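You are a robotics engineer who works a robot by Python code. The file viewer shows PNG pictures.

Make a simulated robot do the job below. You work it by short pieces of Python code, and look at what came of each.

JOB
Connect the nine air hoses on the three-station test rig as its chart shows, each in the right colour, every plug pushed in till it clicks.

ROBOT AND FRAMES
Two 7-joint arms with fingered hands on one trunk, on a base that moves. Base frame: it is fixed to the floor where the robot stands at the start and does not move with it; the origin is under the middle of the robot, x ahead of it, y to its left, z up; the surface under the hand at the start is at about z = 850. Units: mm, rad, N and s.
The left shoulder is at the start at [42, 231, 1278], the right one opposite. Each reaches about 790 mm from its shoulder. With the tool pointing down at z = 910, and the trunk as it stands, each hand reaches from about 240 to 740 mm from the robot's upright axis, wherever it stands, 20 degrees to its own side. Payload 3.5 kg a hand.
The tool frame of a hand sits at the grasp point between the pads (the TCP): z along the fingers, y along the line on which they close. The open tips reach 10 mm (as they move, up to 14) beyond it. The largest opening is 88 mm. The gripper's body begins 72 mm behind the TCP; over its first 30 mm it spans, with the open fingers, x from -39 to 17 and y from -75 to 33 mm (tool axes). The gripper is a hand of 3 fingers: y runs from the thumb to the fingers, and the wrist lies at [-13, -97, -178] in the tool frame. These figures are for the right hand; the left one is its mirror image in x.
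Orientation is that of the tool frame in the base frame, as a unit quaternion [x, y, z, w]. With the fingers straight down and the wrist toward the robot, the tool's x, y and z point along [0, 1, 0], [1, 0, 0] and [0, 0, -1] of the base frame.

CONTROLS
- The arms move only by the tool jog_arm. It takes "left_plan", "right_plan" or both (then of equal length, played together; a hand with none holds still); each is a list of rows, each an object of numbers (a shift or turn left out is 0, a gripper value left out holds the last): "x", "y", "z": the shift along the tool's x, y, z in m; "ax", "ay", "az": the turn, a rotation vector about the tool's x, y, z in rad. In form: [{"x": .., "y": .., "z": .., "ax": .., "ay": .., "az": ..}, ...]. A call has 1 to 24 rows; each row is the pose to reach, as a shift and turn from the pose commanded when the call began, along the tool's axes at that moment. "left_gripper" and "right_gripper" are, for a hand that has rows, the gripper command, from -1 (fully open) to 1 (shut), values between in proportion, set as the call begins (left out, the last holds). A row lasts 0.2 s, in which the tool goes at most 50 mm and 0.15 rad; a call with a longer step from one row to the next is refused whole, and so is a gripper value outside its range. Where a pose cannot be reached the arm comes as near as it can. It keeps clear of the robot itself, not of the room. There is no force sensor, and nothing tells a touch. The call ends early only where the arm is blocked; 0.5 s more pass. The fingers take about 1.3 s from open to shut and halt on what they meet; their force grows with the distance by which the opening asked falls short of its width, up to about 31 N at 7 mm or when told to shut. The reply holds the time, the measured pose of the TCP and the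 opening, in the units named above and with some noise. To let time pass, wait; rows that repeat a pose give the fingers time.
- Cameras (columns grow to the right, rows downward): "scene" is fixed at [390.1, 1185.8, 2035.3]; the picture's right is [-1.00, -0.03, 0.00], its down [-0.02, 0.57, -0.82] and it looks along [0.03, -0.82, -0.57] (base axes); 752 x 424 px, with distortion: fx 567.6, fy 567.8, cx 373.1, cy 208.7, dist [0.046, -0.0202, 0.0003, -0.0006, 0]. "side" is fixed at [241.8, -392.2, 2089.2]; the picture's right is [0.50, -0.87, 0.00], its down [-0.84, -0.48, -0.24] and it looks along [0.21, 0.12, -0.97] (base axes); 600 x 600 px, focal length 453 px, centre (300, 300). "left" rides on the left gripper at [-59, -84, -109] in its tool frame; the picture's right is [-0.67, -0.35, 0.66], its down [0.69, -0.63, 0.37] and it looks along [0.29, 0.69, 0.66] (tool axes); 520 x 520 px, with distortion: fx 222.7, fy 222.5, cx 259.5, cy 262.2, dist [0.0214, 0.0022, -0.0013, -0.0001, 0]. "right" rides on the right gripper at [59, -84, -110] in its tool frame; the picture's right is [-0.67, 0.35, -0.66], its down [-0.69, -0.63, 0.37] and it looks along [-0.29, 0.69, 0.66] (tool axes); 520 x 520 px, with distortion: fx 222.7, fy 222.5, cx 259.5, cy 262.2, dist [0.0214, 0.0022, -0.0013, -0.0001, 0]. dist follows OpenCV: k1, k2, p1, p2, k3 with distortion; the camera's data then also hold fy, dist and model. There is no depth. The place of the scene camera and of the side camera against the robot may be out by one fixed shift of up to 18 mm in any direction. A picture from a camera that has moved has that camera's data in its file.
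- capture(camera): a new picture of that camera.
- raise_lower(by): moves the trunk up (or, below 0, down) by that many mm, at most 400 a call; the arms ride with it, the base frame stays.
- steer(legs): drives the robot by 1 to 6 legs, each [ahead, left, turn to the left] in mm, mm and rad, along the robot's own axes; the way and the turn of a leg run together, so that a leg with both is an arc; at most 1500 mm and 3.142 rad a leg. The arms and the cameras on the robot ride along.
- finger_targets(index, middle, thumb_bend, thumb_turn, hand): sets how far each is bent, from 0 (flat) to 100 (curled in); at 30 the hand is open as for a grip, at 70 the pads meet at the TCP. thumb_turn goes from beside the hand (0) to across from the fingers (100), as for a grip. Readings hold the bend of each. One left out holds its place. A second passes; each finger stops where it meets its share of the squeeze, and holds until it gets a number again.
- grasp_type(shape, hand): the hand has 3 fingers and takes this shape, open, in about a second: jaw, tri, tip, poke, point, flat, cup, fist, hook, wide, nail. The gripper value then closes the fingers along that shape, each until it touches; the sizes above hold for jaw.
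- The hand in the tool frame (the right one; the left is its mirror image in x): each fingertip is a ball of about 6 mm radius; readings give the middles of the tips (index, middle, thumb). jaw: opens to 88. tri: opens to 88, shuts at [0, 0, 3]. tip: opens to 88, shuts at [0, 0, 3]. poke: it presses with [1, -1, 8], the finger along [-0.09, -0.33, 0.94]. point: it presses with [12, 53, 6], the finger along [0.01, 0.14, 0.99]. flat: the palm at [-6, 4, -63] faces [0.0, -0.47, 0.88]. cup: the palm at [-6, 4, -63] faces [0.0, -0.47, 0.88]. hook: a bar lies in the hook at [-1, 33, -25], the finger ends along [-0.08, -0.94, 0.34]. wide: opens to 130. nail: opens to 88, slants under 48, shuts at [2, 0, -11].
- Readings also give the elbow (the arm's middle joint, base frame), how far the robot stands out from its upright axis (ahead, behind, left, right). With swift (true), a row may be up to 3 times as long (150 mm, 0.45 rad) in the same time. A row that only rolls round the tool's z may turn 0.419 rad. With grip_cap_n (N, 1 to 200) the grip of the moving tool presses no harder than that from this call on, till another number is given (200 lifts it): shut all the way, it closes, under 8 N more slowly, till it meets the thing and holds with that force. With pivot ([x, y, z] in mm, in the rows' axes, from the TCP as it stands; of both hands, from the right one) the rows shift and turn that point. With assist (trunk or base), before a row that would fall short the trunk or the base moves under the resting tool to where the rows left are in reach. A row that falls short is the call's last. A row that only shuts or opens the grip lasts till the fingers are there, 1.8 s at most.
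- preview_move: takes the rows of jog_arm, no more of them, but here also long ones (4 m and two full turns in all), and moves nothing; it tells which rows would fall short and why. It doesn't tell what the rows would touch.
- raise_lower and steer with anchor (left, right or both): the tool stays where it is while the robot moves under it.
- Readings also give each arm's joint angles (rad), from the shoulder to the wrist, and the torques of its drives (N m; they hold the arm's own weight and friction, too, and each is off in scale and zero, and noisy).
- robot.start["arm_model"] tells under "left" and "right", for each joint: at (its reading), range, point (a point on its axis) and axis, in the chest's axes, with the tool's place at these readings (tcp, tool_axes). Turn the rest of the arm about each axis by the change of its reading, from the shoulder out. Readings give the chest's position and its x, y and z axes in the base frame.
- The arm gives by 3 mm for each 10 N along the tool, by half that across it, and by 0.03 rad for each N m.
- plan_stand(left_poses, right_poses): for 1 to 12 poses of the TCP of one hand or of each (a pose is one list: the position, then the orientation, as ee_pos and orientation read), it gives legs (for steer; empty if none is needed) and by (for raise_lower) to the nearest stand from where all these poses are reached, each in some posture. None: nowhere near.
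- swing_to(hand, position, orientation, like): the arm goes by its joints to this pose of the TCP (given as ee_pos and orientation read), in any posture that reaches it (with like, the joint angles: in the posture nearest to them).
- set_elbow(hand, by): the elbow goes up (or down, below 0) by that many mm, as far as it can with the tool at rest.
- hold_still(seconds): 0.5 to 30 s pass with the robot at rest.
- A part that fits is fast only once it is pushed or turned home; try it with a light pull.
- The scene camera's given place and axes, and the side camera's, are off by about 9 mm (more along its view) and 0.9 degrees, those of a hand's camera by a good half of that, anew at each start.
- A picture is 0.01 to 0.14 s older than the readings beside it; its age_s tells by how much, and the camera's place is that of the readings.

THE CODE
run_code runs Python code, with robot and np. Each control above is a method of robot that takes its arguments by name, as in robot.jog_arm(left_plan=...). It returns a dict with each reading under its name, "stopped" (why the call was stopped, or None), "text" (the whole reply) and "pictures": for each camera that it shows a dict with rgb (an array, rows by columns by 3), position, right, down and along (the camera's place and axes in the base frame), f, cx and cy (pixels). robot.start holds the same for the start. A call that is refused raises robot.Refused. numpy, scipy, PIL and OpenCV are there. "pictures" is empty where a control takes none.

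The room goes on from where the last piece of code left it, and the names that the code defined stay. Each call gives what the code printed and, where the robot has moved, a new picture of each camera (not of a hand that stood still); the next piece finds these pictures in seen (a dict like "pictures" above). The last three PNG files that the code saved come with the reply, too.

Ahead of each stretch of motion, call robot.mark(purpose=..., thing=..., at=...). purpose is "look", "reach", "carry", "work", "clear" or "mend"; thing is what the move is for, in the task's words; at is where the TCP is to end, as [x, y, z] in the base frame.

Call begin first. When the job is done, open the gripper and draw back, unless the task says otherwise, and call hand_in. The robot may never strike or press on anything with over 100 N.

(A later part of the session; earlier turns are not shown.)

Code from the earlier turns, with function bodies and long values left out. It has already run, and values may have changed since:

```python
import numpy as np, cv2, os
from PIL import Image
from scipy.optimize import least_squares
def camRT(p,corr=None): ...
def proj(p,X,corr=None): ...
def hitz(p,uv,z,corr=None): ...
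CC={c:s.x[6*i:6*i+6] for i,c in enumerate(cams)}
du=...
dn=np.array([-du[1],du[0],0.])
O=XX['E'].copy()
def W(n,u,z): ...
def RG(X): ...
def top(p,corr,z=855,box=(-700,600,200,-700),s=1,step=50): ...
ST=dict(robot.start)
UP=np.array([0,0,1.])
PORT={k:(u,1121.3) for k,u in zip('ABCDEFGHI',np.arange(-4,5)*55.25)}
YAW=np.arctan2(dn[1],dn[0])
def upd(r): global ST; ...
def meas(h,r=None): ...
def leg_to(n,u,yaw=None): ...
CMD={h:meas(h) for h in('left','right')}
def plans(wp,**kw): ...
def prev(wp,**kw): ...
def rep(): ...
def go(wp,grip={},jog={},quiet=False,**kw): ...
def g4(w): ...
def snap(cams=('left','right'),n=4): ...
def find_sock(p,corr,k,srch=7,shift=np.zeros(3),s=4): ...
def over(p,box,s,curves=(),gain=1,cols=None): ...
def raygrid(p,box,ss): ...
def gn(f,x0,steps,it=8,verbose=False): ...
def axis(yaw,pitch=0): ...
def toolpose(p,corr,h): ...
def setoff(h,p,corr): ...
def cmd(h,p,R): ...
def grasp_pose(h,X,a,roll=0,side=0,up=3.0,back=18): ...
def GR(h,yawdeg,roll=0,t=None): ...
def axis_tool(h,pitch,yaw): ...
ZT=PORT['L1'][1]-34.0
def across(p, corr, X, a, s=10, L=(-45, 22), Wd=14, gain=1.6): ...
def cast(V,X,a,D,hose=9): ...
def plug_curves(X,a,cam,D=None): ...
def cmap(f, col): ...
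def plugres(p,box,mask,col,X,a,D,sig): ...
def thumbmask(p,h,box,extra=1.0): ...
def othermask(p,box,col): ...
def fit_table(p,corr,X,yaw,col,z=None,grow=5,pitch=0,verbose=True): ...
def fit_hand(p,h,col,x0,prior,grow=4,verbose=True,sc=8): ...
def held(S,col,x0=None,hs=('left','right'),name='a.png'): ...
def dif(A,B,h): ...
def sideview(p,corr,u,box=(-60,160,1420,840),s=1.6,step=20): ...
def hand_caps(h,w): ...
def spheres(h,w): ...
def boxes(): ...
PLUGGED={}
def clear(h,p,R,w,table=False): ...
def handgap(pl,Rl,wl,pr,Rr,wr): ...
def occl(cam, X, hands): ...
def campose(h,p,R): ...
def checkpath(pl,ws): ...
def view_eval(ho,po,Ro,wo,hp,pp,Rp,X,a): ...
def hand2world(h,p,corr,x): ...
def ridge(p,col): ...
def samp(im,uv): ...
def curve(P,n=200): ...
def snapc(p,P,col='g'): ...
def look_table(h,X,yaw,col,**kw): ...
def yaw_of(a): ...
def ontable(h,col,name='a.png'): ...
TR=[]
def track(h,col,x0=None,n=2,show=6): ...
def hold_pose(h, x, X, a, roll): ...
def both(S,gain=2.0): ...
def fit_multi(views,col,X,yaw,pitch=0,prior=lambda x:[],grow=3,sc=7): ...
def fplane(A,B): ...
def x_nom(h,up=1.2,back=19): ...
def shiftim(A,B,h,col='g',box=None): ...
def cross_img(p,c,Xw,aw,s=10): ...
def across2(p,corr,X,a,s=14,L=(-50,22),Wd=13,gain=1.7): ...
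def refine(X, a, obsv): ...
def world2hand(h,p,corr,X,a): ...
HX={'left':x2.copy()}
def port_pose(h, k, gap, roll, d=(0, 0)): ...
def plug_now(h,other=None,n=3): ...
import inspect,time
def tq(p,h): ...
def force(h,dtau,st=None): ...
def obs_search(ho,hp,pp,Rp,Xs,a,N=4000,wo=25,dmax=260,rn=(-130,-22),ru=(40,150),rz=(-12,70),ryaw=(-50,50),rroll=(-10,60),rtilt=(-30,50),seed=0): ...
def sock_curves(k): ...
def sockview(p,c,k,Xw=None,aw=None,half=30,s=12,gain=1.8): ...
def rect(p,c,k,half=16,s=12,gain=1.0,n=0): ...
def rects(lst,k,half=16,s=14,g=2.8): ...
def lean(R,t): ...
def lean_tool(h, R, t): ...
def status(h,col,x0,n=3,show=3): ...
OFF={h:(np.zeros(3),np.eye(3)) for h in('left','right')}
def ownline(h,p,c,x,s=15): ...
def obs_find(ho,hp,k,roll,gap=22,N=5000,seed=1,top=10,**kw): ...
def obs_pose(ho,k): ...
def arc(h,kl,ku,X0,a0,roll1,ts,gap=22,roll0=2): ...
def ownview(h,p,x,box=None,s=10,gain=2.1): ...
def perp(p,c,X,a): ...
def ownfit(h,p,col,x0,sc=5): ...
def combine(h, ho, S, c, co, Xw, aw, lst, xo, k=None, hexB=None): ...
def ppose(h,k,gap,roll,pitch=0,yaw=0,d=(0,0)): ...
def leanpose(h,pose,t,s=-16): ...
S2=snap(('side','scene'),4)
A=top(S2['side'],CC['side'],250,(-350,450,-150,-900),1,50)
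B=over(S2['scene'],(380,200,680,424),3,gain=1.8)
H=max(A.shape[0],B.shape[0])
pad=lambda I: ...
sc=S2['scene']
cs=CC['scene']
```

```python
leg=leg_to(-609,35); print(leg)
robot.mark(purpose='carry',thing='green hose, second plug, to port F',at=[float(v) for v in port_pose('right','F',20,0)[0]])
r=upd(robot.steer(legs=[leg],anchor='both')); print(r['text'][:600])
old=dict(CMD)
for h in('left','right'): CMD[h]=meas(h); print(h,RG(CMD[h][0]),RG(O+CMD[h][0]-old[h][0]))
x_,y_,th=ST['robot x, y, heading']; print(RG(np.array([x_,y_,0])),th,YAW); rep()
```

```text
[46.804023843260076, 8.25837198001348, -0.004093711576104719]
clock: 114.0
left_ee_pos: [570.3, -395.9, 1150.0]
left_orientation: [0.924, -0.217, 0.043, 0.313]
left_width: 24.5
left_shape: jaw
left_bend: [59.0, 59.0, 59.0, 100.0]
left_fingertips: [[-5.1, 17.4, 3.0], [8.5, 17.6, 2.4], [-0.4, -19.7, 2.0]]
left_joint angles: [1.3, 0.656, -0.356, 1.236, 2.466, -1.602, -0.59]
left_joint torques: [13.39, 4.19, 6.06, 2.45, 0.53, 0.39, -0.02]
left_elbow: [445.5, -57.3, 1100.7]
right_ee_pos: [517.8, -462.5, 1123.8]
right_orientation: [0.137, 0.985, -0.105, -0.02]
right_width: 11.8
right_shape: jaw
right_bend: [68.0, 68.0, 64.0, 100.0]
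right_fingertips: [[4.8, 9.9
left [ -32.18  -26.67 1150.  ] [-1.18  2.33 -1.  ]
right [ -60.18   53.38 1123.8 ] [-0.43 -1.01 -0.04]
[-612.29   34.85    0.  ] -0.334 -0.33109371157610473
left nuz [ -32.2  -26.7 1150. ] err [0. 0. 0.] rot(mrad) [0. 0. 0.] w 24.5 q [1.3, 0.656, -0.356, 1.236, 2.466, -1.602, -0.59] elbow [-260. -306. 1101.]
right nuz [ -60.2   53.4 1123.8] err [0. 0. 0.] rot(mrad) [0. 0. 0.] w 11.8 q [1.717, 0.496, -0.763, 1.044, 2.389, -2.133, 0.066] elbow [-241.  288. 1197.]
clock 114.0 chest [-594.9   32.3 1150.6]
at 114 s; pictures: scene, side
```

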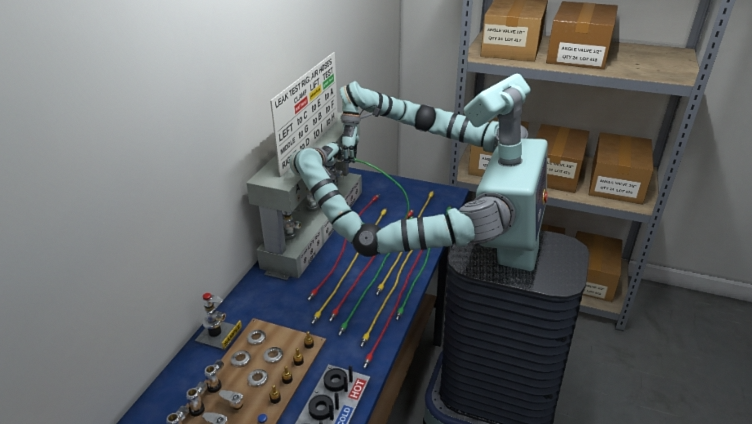

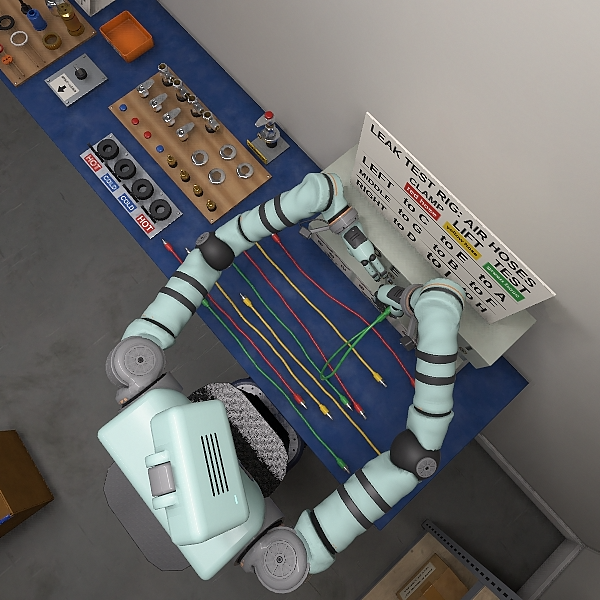

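```python
def hexd(a,b): return np.maximum(np.abs(a),np.abs(a)*0.5+np.abs(b)*0.8660254)
def sock2(p,corr,k,off0=(0,0),ss=3,sig=0.95,full=False):
    u,z=PORT[k]; R,t=camRT(p,corr); th=np.linspace(0,2*np.pi,12,endpoint=False)
    ring=W(0*th,u+off0[0]+13.5*np.cos(th),z+off0[1]+13.5*np.sin(th))
    if ((ring-t)@R)[:,2].min()<25: return None
    q=proj(p,ring,corr); H,Wd=p['rgb'].shape[:2]
    box=(int(q[:,0].min())-4,int(q[:,1].min())-4,int(q[:,0].max())+6,int(q[:,1].max())+6)
    if box[0]<0 or box[1]<0 or box[2]>Wd or box[3]>H or box[2]-box[0]>130 or box[3]-box[1]>130: return None
    V=raygrid(p,box,ss)@R.T; t_=RG(t); Vn,Vu,Vz=V@dn,V@du,V[...,2]; lam=-t_[0]/np.where(Vn>1e-3,Vn,1e-3); A=t_[1]+lam*Vu-u; B=t_[2]+lam*Vz-z
    sz=(box[2]-box[0],box[3]-box[1]); bl=lambda m:cv2.resize(cv2.GaussianBlur(m.astype(np.float32),(0,0),sig*ss),sz,interpolation=cv2.INTER_AREA)
    I=p['rgbf'][box[1]:box[3],box[0]:box[2]]; A1,B1=bl(A),bl(B); sm=lambda d:np.clip(0.5-d/0.5,0,1)
    def res(o,mask):
        a,b=A-o[0],B-o[1]; d=hexd(a,b); m1=sm(d-10); m2=sm(d-5.8); m3=sm(np.hypot(a,b)-4)
        L=bl(np.stack([m1-m2,(m1-m2)*b/10,(m1-m2)*a/10,m2-m3],-1)); L2=bl(np.stack([m3,1-m1,(1-m1)*a/10,(1-m1)*b/10],-1)); M=np.concatenate([L,L2],-1)[mask]
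        c=np.linalg.lstsq(M,I[mask],rcond=None)[0]; return (M@c-I[mask]).ravel()
    o=np.array(off0,float)
    for it in range(2):
        mask=cv2.dilate((bl(hexd(A-o[0],B-o[1])<11.5)>0.3).astype(np.uint8),np.ones((3,3),np.uint8))>0
        if mask.sum()<25: return None
        o,r,sd=gn(lambda o:res(o,mask),o,np.array([.3,.3]),6)
    J=I[mask]; M=np.c_[np.ones(len(J)),A1[mask],B1[mask]]; r0=(M@np.linalg.lstsq(M,J,rcond=None)[0]-J).ravel()
    size=np.sqrt(cv2.contourArea(q.astype(np.float32))/572)*20
    return dict(uv=proj(p,W(0,u+o[0],z+o[1]),corr),score=float(1-r@r/(r0@r0)),off=o,size=float(size))
def hidden(p,corr,k,h):
    hs=[(g,*meas(g,p['st']),max(p['st'][g+'_width'],8)) for g in('left','right')]; u,z=PORT[k]
    return occl(camRT(p,corr)[1],np.array([W(0,u+a,z+b) for a,b in((0,0),(9,0),(-9,0),(0,10),(0,-10))]),hs).min()
def viewcorr(p,h,ks=None,srch=5,minscore=0.88,verbose=True,near=None):
    o={}
    for k in (ks or PORT):
        if k in PLUGGED or hidden(p,CC[h],k,h)<-2.5: continue
        f0=find_sock(p,CC[h],k,srch=srch); f=sock2(p,CC[h],k,f0['off'] if f0 and f0['score']>0.8 else (0,0))
        if f and f['score']>minscore and f['size']>6 and np.abs(f['off']).max()<9: o[k]=f
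    if not o: print('no sockets'); return CC[h].copy(),o
    pts=np.array([W(0,*PORT[k]) for k in o]); uv=np.array([f['uv'] for f in o.values()])
    sg=np.array([max(0.12,f['size']*0.005)*(1+max(0,0.96-f['score'])*25) for f in o.values()])
    if near is not None: sg=sg*(1+np.linalg.norm(pts-W(0,*PORT[near]),axis=1)/150)
    s=least_squares(lambda e:np.r_[((proj(p,pts,CC[h]+e)-uv)/sg[:,None]).ravel(),e[:3]/1.2,e[3:]/0.003],np.zeros(6),loss='soft_l1',x_scale=[1,1,1,.003,.003,.003])
    R,t=camRT(p)
    if verbose: print(h,'sock',{k:round(f['score'],2) for k,f in o.items()},'shift',RG(O+R@s.x[:3]),s.x[3:]*1000,'res',np.abs(s.fun[:-6]).max().round(1))
    return CC[h]+s.x,o
S=snap(('left','right'),10); t0=time.time()
for h in('left','right'):
    c_,o_=viewcorr(S[h],h,near='F'); print({k:(sock2(S[h],c_,k) or {'off':None})['off'] for k in o_})
    print([(k,round(f['score'],2),f['off'].round(1)) for k in 'DEFGH' for f in [sock2(S[h],c_,k)] if f])
print(time.time()-t0)
```

```text
left sock {'D': 0.97, 'F': 0.96, 'R1': 0.94} shift [-0.12  0.4   0.78] [-0.95 -0.48  0.58] res 0.3
{'D': array([-0.04,  0.02]), 'F': array([ 0.03, -0.01]), 'R1': array([ 0.44, -0.21])}
[('D', 0.97, array([-0.,  0.])), ('E', 0.32, array([-0.8,  2.4])), ('F', 0.96, array([ 0., -0.])), ('G', 0.4, array([-7.7,  4.5])), ('H', 0.9, array([ 2., -1.]))]
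right sock {'F': 0.98, 'G': 0.97, 'R1': 0.98, 'R2': 0.89, 'R3': 0.98} shift [ 0.09 -0.59  0.71] [-0.47 -1.21  1.12] res 0.4
{'F': array([-0.  , -0.01]), 'G': array([ 0.01, -0.  ]), 'R1': array([-0.14, -0.24]), 'R2': array([-0.19,  0.59]), 'R3': array([-0.08,  0.4 ])}
[('D', 0.28, array([1.5, 2.3])), ('E', 0.36, array([-5.7, -5.3])), ('F', 0.98, array([-0., -0.])), ('G', 0.97, array([ 0., -0.]))]
2.7977359294891357
at 114 s; pictures: none, as the robot has not moved
```

```python
cr,_=viewcorr(S['right'],'right',near='F',verbose=False); setoff('right',S['right'],cr)
ro=-6
w=[ppose('right','F',10,ro,3),ppose('right','F',-5,ro,3),leanpose('right',ppose('right','F',-12,ro,0),7),leanpose('right',ppose('right','F',-21,ro,0),12)]
print([clear('right',*q,9)[0] for q in w],[round(handgap(*CMD['left'],24,*q,9)) for q in w])
prev({'right':[cmd('right',*q) for q in w]},vmax=4,wmax=0.05)
robot.mark(purpose='work',thing='green hose plug into port F',at=[float(v) for v in w[-1][0]])
r=go({'right':[cmd('right',*w[0])]},vmax=6,wmax=0.045)
def look_port(h,ho,k,col,n=10):
    S=snap(('left','right'),n); c,_=viewcorr(S[h],h,near=k); co,_=viewcorr(S[ho],ho,near=k); setoff(h,S[h],c)
    Xw,aw=hand2world(h,S[h],c,HX[h]); print('tip',RG(Xw+15*aw).round(2),'port',PORT[k],'axis',np.degrees(RG(O+aw)[1:]).round(1))
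    xo,im=ownfit(h,S[h],col,HX[h],sc=6); Xo,ao=hand2world(h,S[h],c,xo); e=perp(S[h],c,Xw,aw); print('own-perp change at tip',(((Xo+15*ao)-(Xw+15*aw))@e).round(2),'e',RG(O+e).round(2),'cross e',RG(O+perp(S[ho],co,Xw,aw)).round(2))
    A=across2(S[ho],co,Xw,aw,s=14,L=(-55,45),Wd=15); B=np.hstack([im,ownview(h,S[h],HX[h],s=8)[:im.shape[0]]]); B=np.hstack([B,np.zeros((B.shape[0],A.shape[1]-B.shape[1],3),np.uint8)])
    Image.fromarray(np.vstack([A,B])).save('a.png'); return dict(S=S,c=c,co=co,X=Xw,a=aw,xo=xo,h=h,ho=ho,k=k)
LP=look_port('right','left','F','g')
```

```text
right actual [ -60.27   52.65 1123.74] off [-0.09 -0.73 -0.06] [ 0.6   0.94 -0.57]
[(28.1, 'beam', 'p'), (14.6, 'beam', 'p'), (12.4, 'beam', 'f'), (4.9, 'beam', 'f')] [24, 22, 24, 25]
13 every row is in reach
right fingertips at the last pose, as now bent (base frame): [[553.0, -468.0, 1118.0], [567.0, -471.0, 1121.0], [553.0, -489.0, 1122.0]]
left nuz [ -32.1  -26.7 1149.9] err [ 0.1 -0.  -0.1] rot(mrad) [0. 0. 0.] w 24.5 q [1.3, 0.656, -0.356, 1.236, 2.466, -1.604, -0.59] elbow [-260. -306. 1101.]
right nuz [ -50.1   56.8 1121.8] err [-0.7  1.  -0.3] rot(mrad) [-2. -6. -2.] w 11.5 q [1.691, 0.478, -0.7, 0.953, 2.419, -2.133, -0.061] elbow [-237.  284. 1190.]
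clock 115.5 chest [-594.9   32.4 1150.6]
right sock {'G': 0.98, 'R1': 0.98, 'R2': 0.91} shift [ 0.01  0.06 -0.12] [-0.3   0.03 -0.11] res 0.2
left sock {'D': 0.96, 'F': 0.94, 'R1': 0.94} shift [0.06 0.67 0.69] [-0.86 -0.08  0.6 ] res 0.2
right actual [ -49.52   55.72 1121.16] off [-0.07 -0.06 -0.93] [-1.16 -2.05 -3.5 ]
tip [  -9.97   55.79 1121.45] port (np.float64(55.0), np.float64(1122.4398039884827)) axis [0.2 2.8]
right shoulder [-24.59  -2.87  -1.24] pitch,yaw [-6.27 -7.38] +- [0.76 0.17] at s=-18 [-6.85 -0.56  0.71] rms 0.78
own-perp change at tip -1.13 e [ 0.02  0.86 -0.52] cross e [-0.05  0.27  0.96]
at 116 s; pictures: scene, right, side, a.png
```

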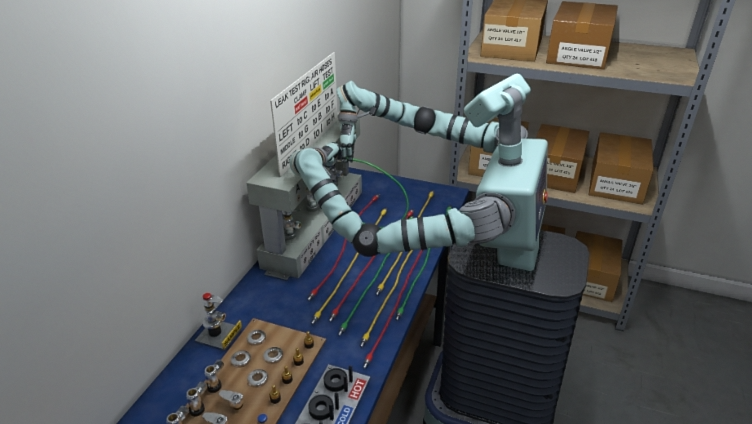

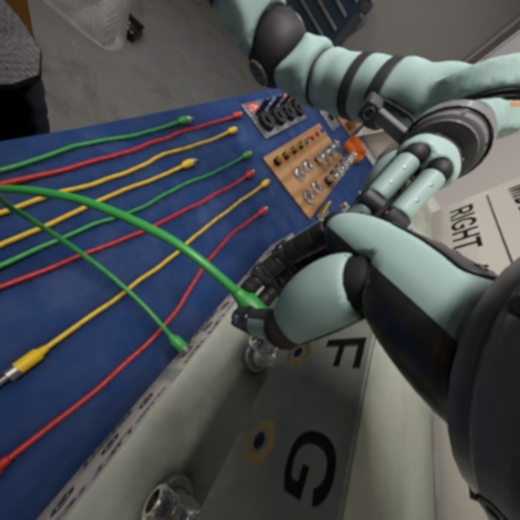

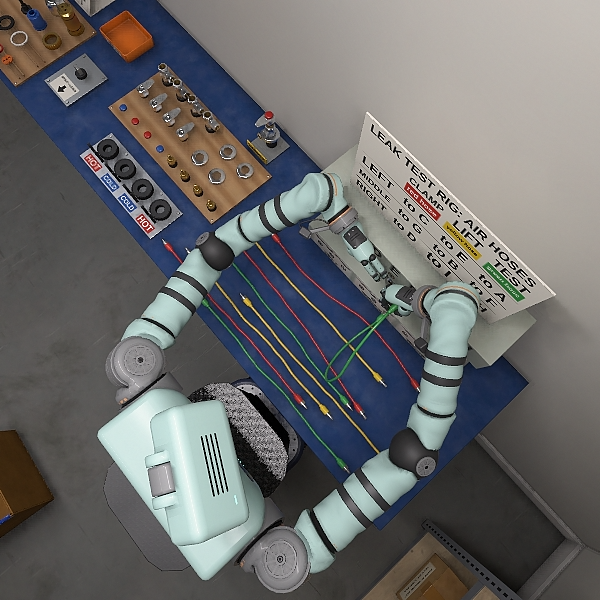

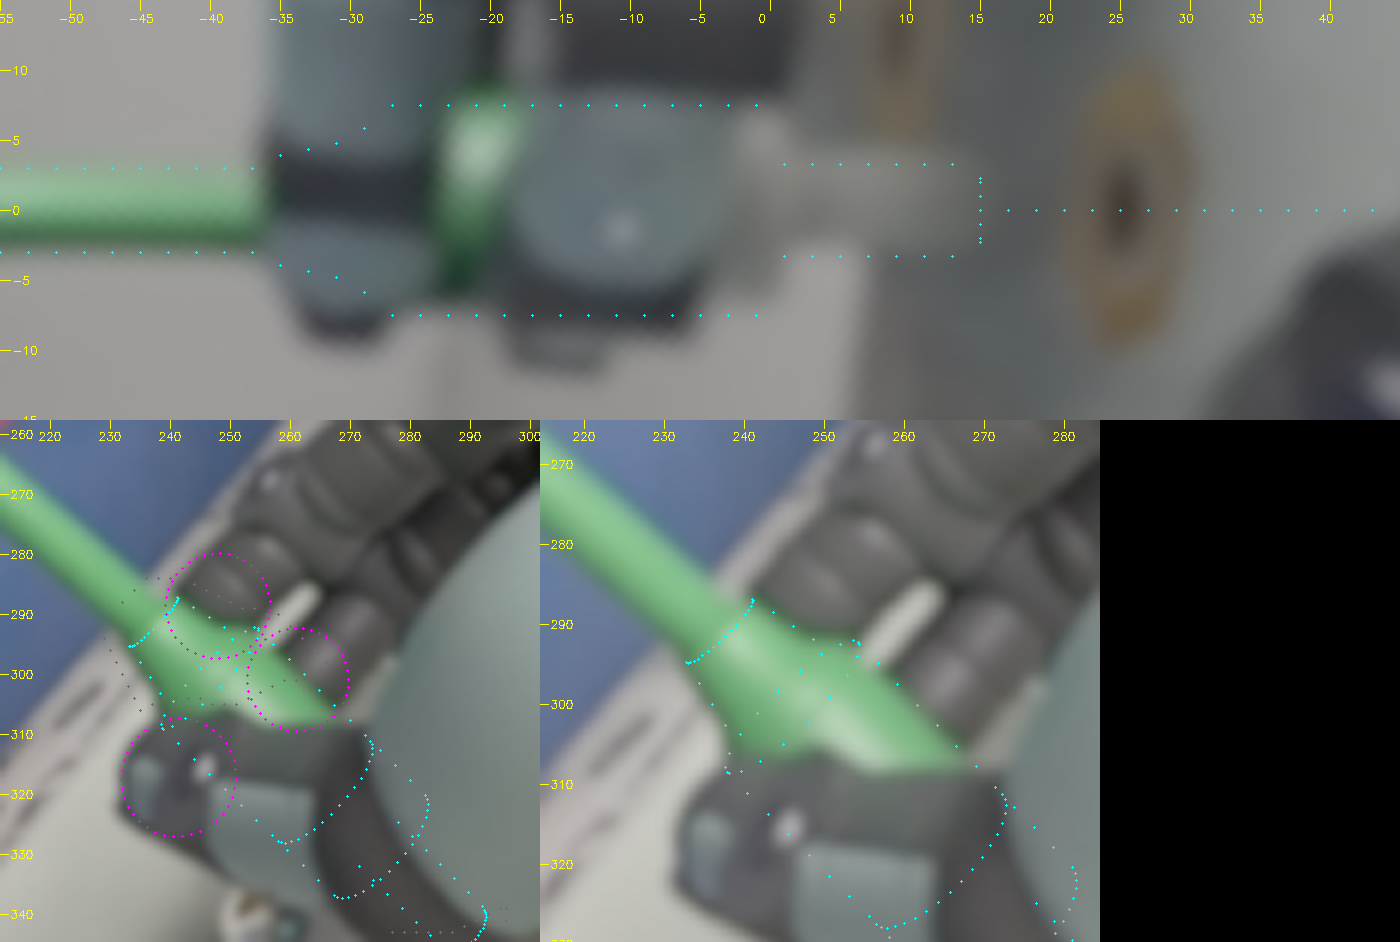

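```python
def comb(LP,lst,hexB=None):
    x,X2,a2=combine(LP['h'],LP['ho'],LP['S'],LP['c'],LP['co'],LP['X'],LP['a'],lst,LP['xo'],LP['k'],hexB); HX[LP['h']]=x; return X2,a2
X2,a2=comb(LP,[(-40,0.5),(-20,0.9),(8,0.85)])
T0=np.array(ST['right_joint torques'])
cp,cR=CMD['right']; tip=RG(X2+15*a2); d=W(5,*PORT['F'])-W(*tip); print(RG(O+d))
r=go({'right':[(cp+d-8*dn,cR),(cp+d,cR)]},vmax=4,wmax=0.04,quiet=True)
def status(h,col,k,n=4):
    p=snap((h,),n)[h]; c,_=viewcorr(p,h,near=k,verbose=False); x,im=ownfit(h,p,col,HX[h]); TR.append(dict(x=x,im=im,p=p))
    ims=[d['im'] for d in TR[-3:]]; Image.fromarray(np.hstack(ims)).save('t.png')
    pa,Ra=toolpose(p,c,h); X,a=hand2world(h,p,c,x); force(h,np.array(ST[h+'_joint torques'])-T0)
    print('TCP',RG(pa).round(1),'lag',RG(O+pa-CMD[h][0]-OFF[h][0]).round(1),'depth',(RG(X-27*a)[0]+27+15).round(1),'tip',RG(X+15*a)[1:].round(1),'w',ST[h+'_width'],ST[h+'_fingertips']); return x,p,c
x,p,c=status('right','g','F')
q=snap(('left',),6)['left']; Image.fromarray(across2(q,LP['co'],W(-10,*PORT['F']),dn,s=14,L=(-55,30),Wd=15)).save('a.png')
```

```text
own offs [[-29.72, -0.07], [-9.49, -0.54], [10.94, -1.02]] HX [-24.36  -2.66  -0.98] [-4.6 -6.2] tip [ -10.03   55.19 1122.63] axis [-1.   3.5]
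[15.03 -0.19 -0.19]
right shoulder [-24.26  -2.51  -0.06] pitch,yaw [-3.12 -6.25] +- [0.65 0.17] at s=-18 [-6.39 -0.55  0.91] rms 0.83
hand pushes (n,u,z) [ 3.84  0.03 -0.62] res [ 0.32 -0.18 -0.14 -0.16  0.01 -0.02 -0.03]
TCP [ -35.1   54.6 1121.7] lag [-0.6 -1.   0.8] depth 4.3 tip [  54.  1121.9] w 11.1 [[4.8, 9.9, 3.1], [-8.9, 10.2, 3.3], [-0.1, -11.1, 2.3]]
at 117 s; pictures: scene, right, side, t.png, a.png
```

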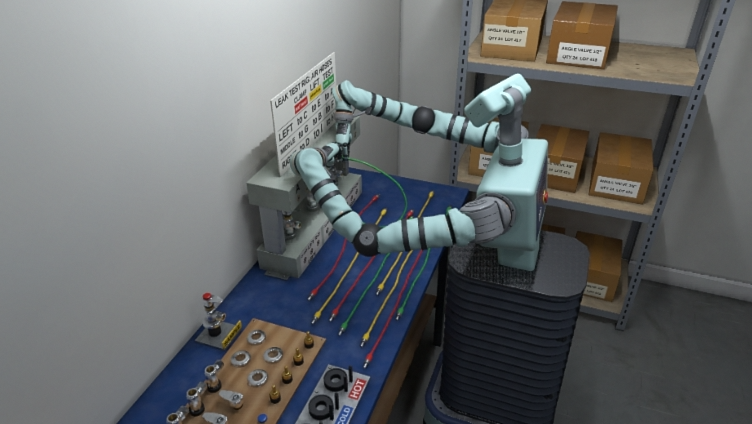

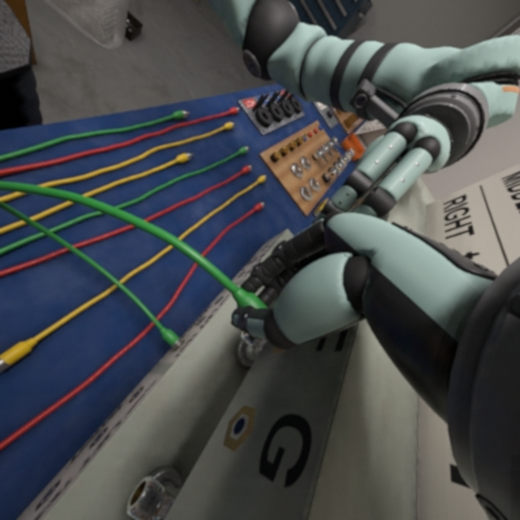

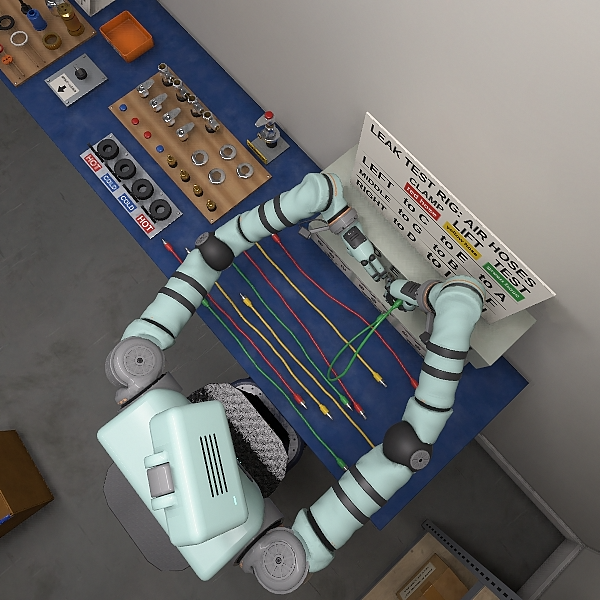

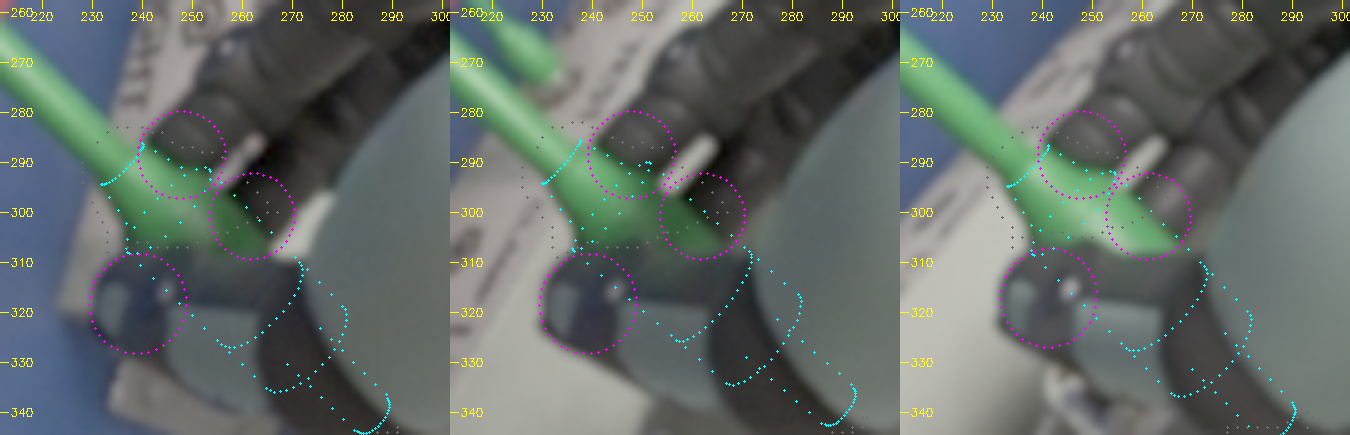

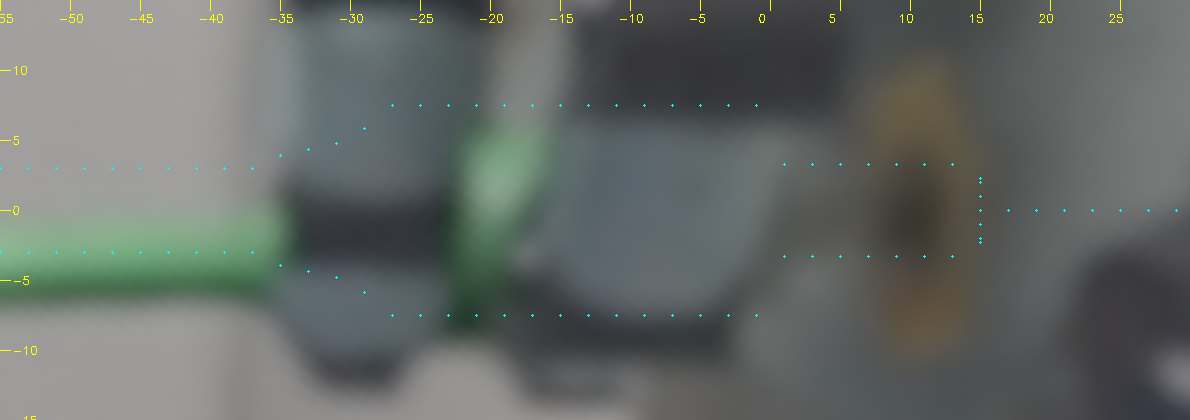

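```python
def push_pose(h,k,depth,R,t,s=-18):
    q=HX[h][:3]+s*axis_tool(h,*HX[h][3:]); R2=lean_tool(h,R,t) if t else R; return W(depth-15+s,*PORT[k])-R2@q,R2
def home(h,k,col,t=9,over_=22.5,cap=22,pull=True):
    R=OFF[h][1]@CMD[h][1]; P=lambda d,t_:cmd(h,*push_pose(h,k,d,R,t_))
    print('clear',clear(h,*push_pose(h,k,19,R,t),9)[:2])
    go({h:[P(10,t*0.3)]},vmax=4,wmax=0.04,quiet=True)
    go({h:[P(15,t*0.8),P(over_,t)]},{h:g4(2)},{'grip_cap_n':cap},vmax=4,wmax=0.04,quiet=True)
    x,p,c=status(h,col,k); return P,x,p,c
P,x,p,c=home('right','F','g')
```

```text
clear [(6.7, 'beam', 'f'), (35.1, 'chart', 'w')]
right shoulder [-20.4   -2.45   3.94] pitch,yaw [ 8.51 -5.98] +- [0.47 0.17] at s=-18 [-2.69 -0.57  1.29] rms 1.13
hand pushes (n,u,z) [18.15 -0.14 -0.82] res [ 0.05 -0.58  0.28  0.33 -0.08 -0.06  0.03]
TCP [ -24.1   53.9 1124.3] lag [-7.  -1.2  2.3] depth 11.8 tip [  53.5 1123.1] w 9.4 [[3.0, 10.8, 3.3], [-8.9, 10.2, 3.3], [3.5, -9.6, 1.7]]
at 120 s; pictures: scene, right, side, t.png
```

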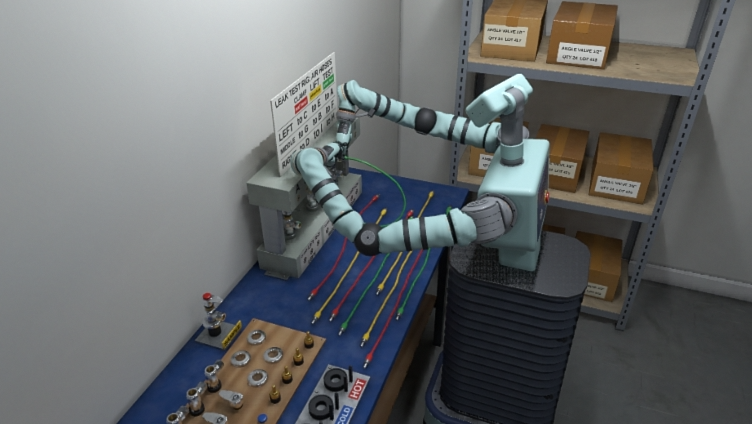

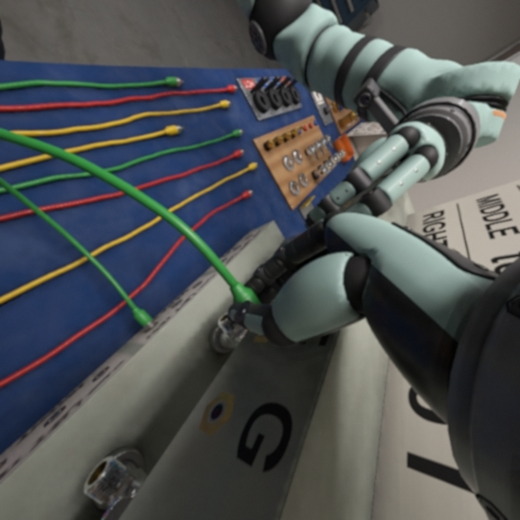

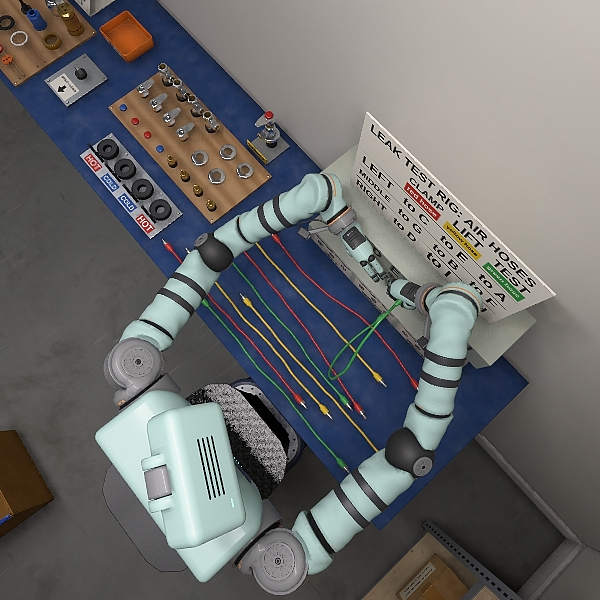

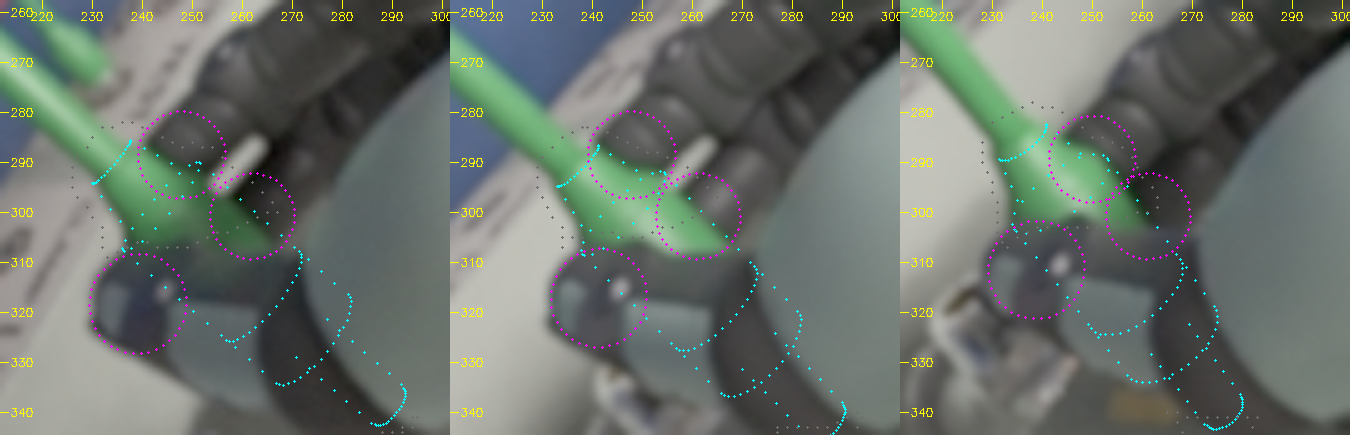

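```python
q=snap(('left',),10)['left']; co,_=viewcorr(q,'left',near='F'); Image.fromarray(across2(q,co,W(0,*PORT['F']),dn,s=16,L=(-60,20),Wd=22)).save('a.png'); rep()
```

```text
left sock {'D': 0.9, 'R1': 0.96} shift [-0.4   0.61  0.85] [ 0.79 -0.14  0.09] res 0.2
left nuz [ -35.8  -28.5 1151.1] err [-3.6 -1.8  1.1] rot(mrad) [-2.  2.  0.] w 24.5 q [1.302, 0.651, -0.356, 1.222, 2.468, -1.607, -0.595] elbow [-259. -307. 1100.]
right nuz [ -22.8   53.9 1125.5] err [-5.8 -1.2  2.6] rot(mrad) [ 2. -4.  7.] w 9.4 q [1.686, 0.457, -0.654, 0.922, 2.244, -2.03, -0.248] elbow [-237.  278. 1186.]
clock 119.5 chest [-599.2   31.8 1150.4]
at 120 s; pictures: a.png
```

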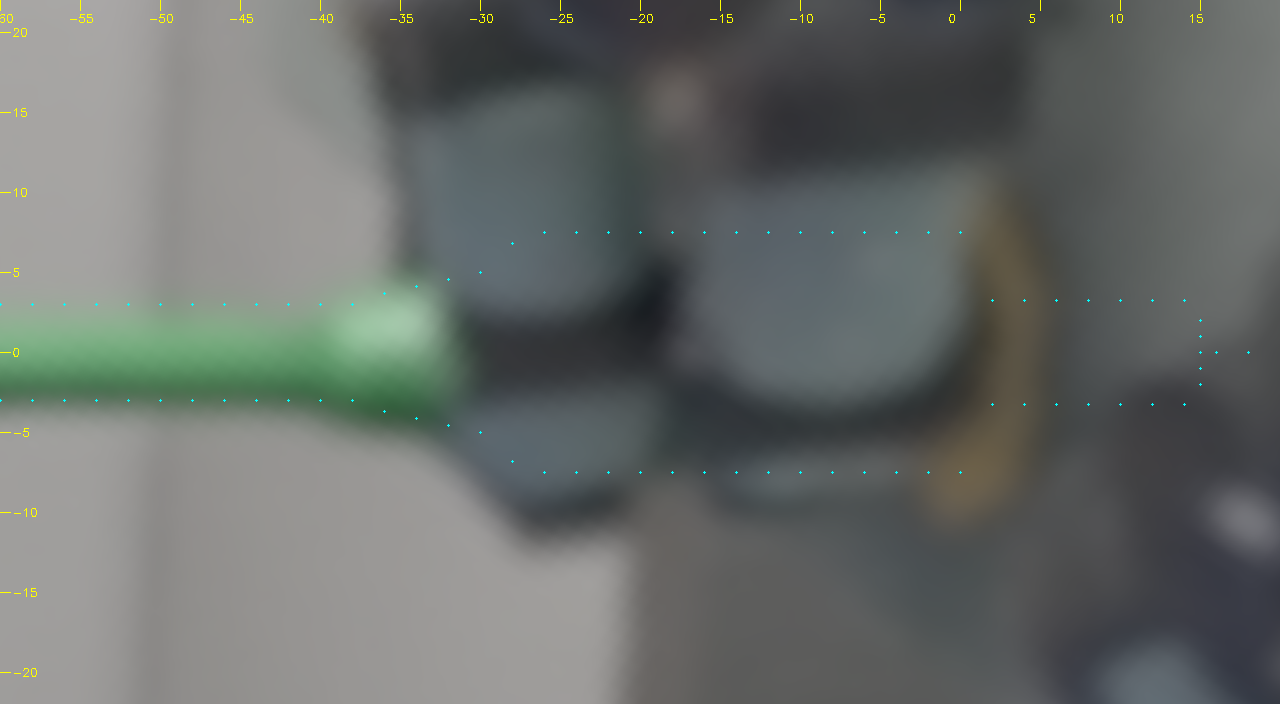

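```python
cp,cR=CMD['right']
go({'right':[(cp+4*dn-0.8*UP,cR)]},{'right':g4(1)},{'grip_cap_n':27},vmax=2.5,quiet=True)
x,p,c=status('right','g','F')
q=snap(('left',),8)['left']; co,_=viewcorr(q,'left',near='F'); Image.fromarray(across2(q,co,W(0,*PORT['F']),dn,s=16,L=(-60,20),Wd=16)).save('a.png')
```

```text
right shoulder [-16.28  -2.45   4.95] pitch,yaw [11.57 -6.15] +- [0.47 0.17] at s=-18 [ 1.25 -0.52  1.36] rms 1.54
hand pushes (n,u,z) [18.44 -0.59 -2.96] res [ 0.27 -0.49  0.03  0.46 -0.09 -0.05  0.05]
TCP [ -18.1   53.2 1124.9] lag [-5.  -1.9  3.7] depth 13.9 tip [  53.7 1121.5] w 9.3 [[5.9, 10.5, 2.9], [-9.4, 8.6, 2.5], [7.0, -10.3, 0.6]]
left sock {'D': 0.93, 'R1': 0.93} shift [-0.32  0.62  0.73] [ 0.34 -0.06  0.49] res 0.2
at 121 s; pictures: scene, right, side, t.png, a.png
```

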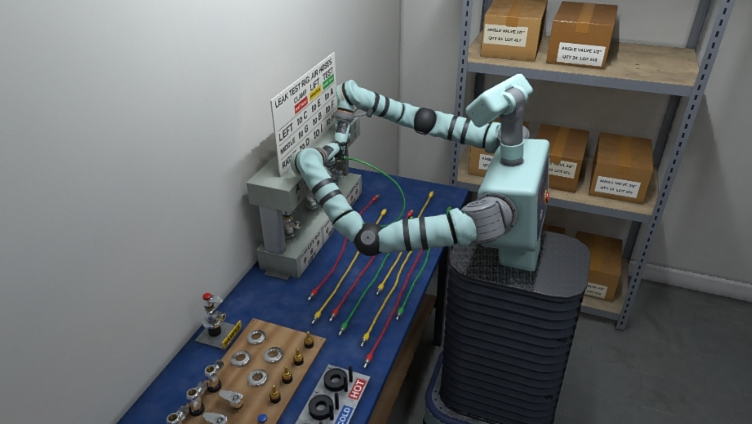

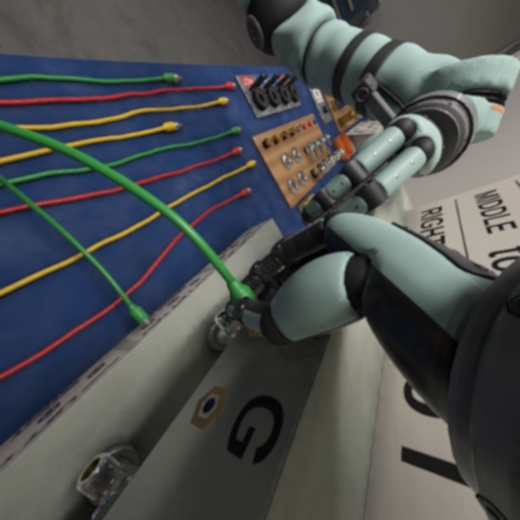

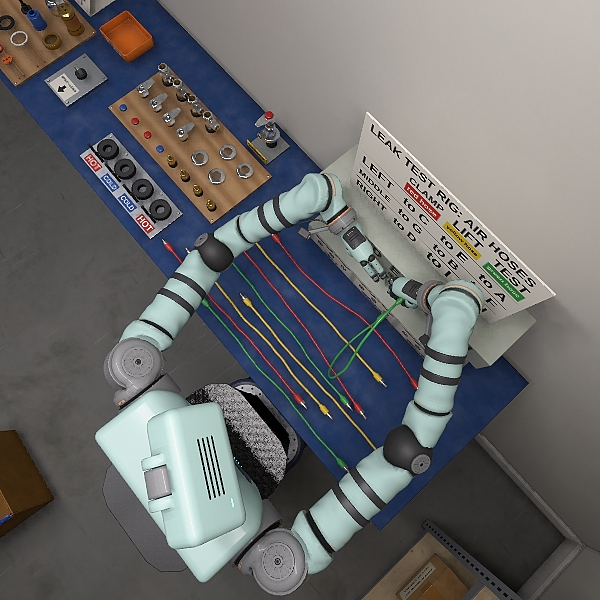

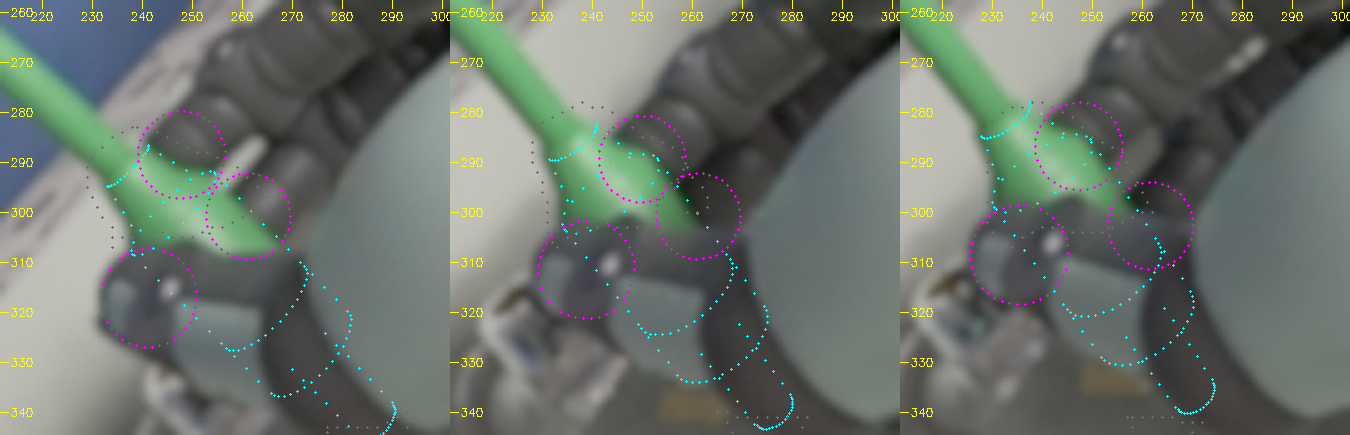

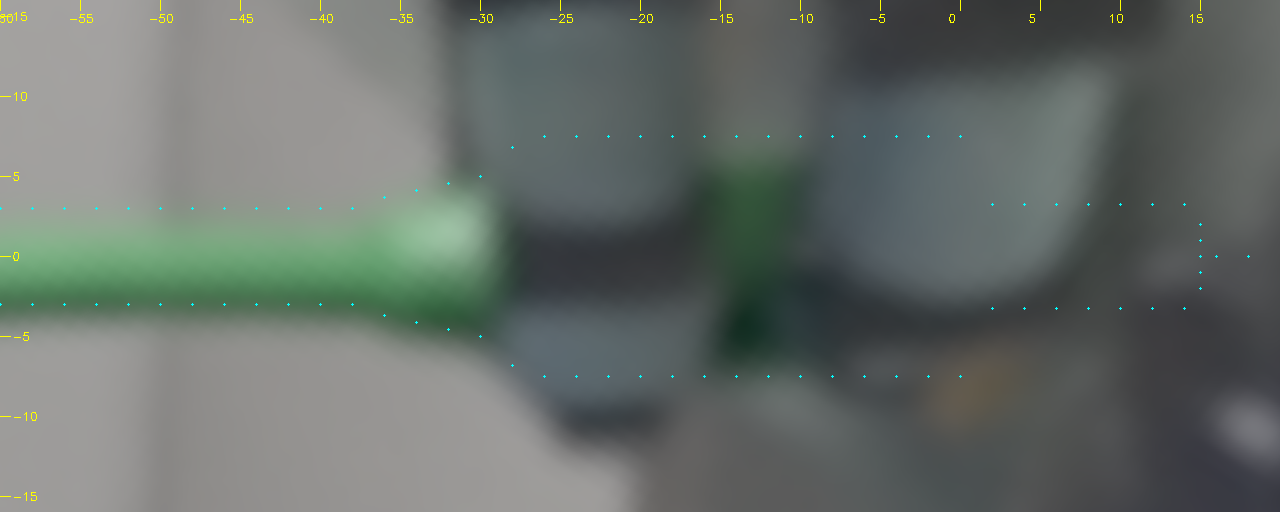

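```python
cp,cR=CMD['right']
go({'right':[(cp-13*dn+1.0*UP,cR)]},vmax=6,quiet=True)
x,p,c=status('right','g','F')
q=snap(('left',),8)['left']; co,_=viewcorr(q,'left',near='F'); Image.fromarray(across2(q,co,W(0,*PORT['F']),dn,s=16,L=(-60,20),Wd=16)).save('a.png')
```

```text
right shoulder [-21.98  -2.51   6.8 ] pitch,yaw [12.85 -5.83] +- [0.46 0.17] at s=-18 [-4.52 -0.68  2.81] rms 1.36
hand pushes (n,u,z) [-9.38  1.13 -3.69] res [-0.8   0.61  0.25  0.04  0.03  0.07  0.  ]
TCP [ -22.2   54.4 1123.7] lag [ 3.9 -0.7  1.5] depth 15.7 tip [  54.3 1119. ] w 9.2 [[5.9, 10.5, 2.9], [-9.1, 10.4, 1.2], [2.4, -10.6, 1.7]]
left sock {'D': 0.97, 'R1': 0.93} shift [-0.91  1.12  1.23] [-0.26  0.38  1.49] res 0.5
at 122 s; pictures: scene, right, left, side, t.png, a.png
```

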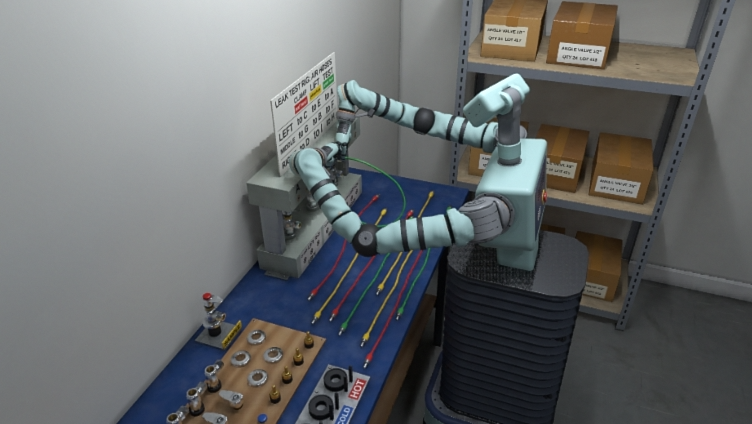

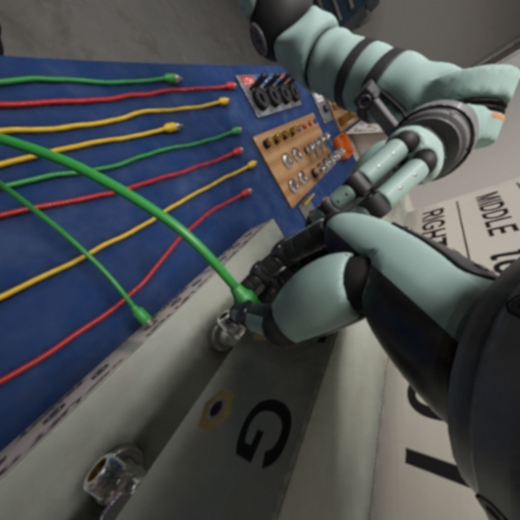

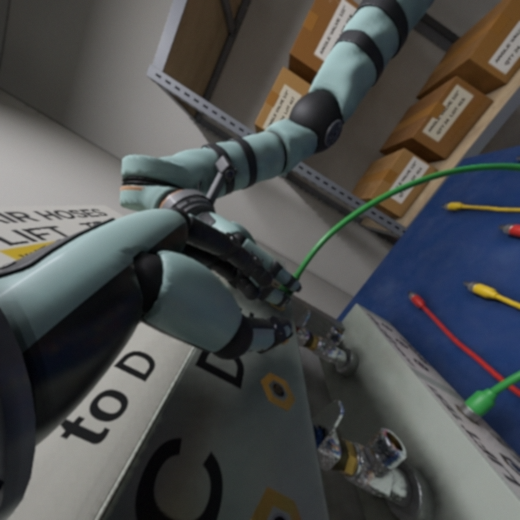

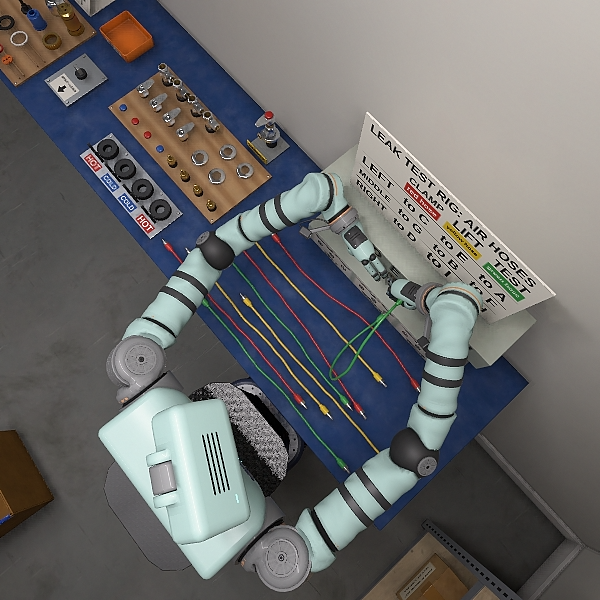

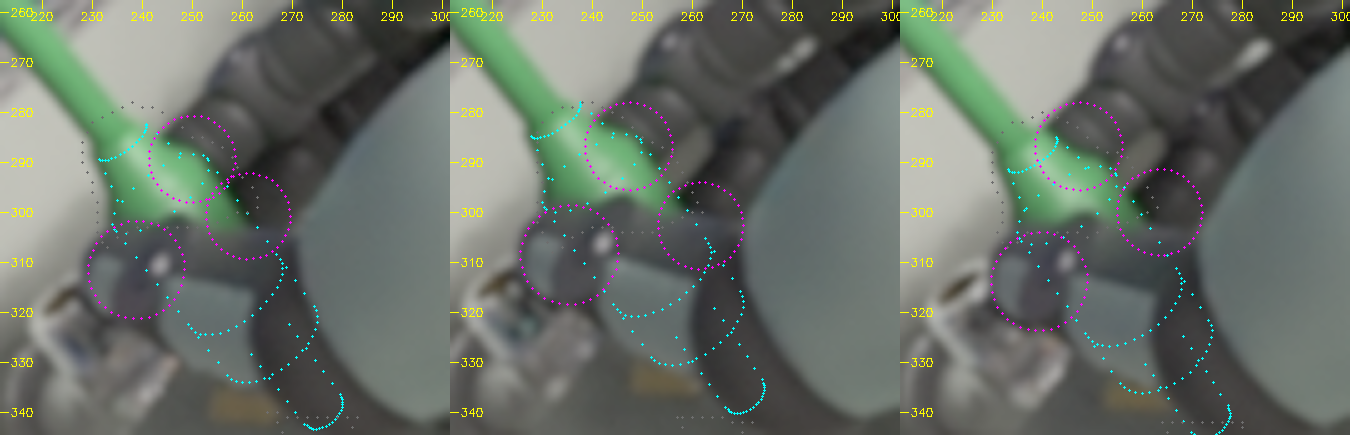

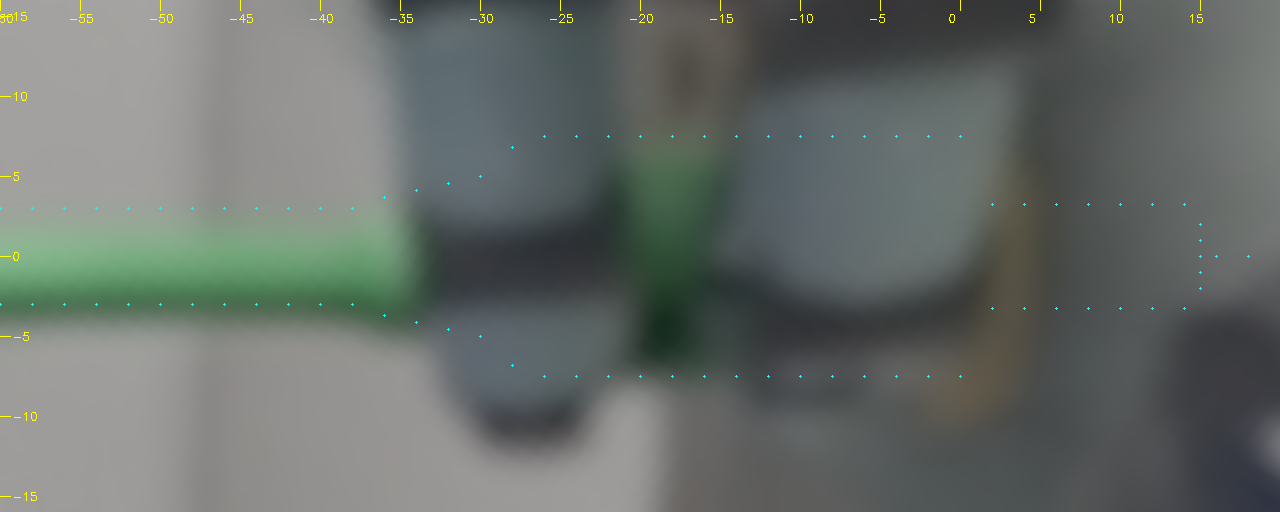

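```python
PLUGGED['F']='g'
S2=snap(('side',),6); t=top(S2['side'],CC['side'],ZT+7,(-560,460,20,-400),1.5,50); Image.fromarray(t).save('a.png')
def release_rows(h,dn_=4,up=26):
    cp,cR=CMD[h]; p0=cp+dn_*dn
    return [(p0,cR),(p0,cR),(p0-3*cR[:,2],cR)],(p0-up*cR[:,2]-4*dn,cR)
SH=-185
Xy=W(-130,-418,ZT+7.5); gp,gR=grasp_pose('left',Xy,axis(np.radians(90)),roll=2,side=0,up=-0.6,back=21)
pre,w0=release_rows('right')
wp={'right':[w0,(W(-75,150,1165),GR('right',0,10,12)),(W(-95,290,1060),GR('right',0,22,14)),(W(-75,135-SH,960),GR('right',8,28,15))],
    'left':[(W(-60,-60,1155),GR('left',0,28,14)),(W(-120,-150,1050),GR('left',45,12,6)),(gp+70*UP-SH*du,gR)]}
pl=plans(wp,vmax=42,wmax=0.13); checkpath(pl,{'left':24,'right':24}); prev(wp,vmax=42,wmax=0.13)
```

```text
right least clearance ((5.4, 'plugF', 't'), 0) of 16
left least clearance ((27.6, 'beam', 'f'), 0) of 16
hand gap 28.7
16 every row is in reach
left fingertips at the last pose, as now bent (base frame): [[555.0, -198.0, 926.0], [559.0, -185.0, 926.0], [521.0, -182.0, 926.0]]
right fingertips at the last pose, as now bent (base frame): [[414.0, -697.0, 961.0], [428.0, -703.0, 965.0], [413.0, -717.0, 953.0]]
at 122 s; pictures: scene, side, a.png
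```

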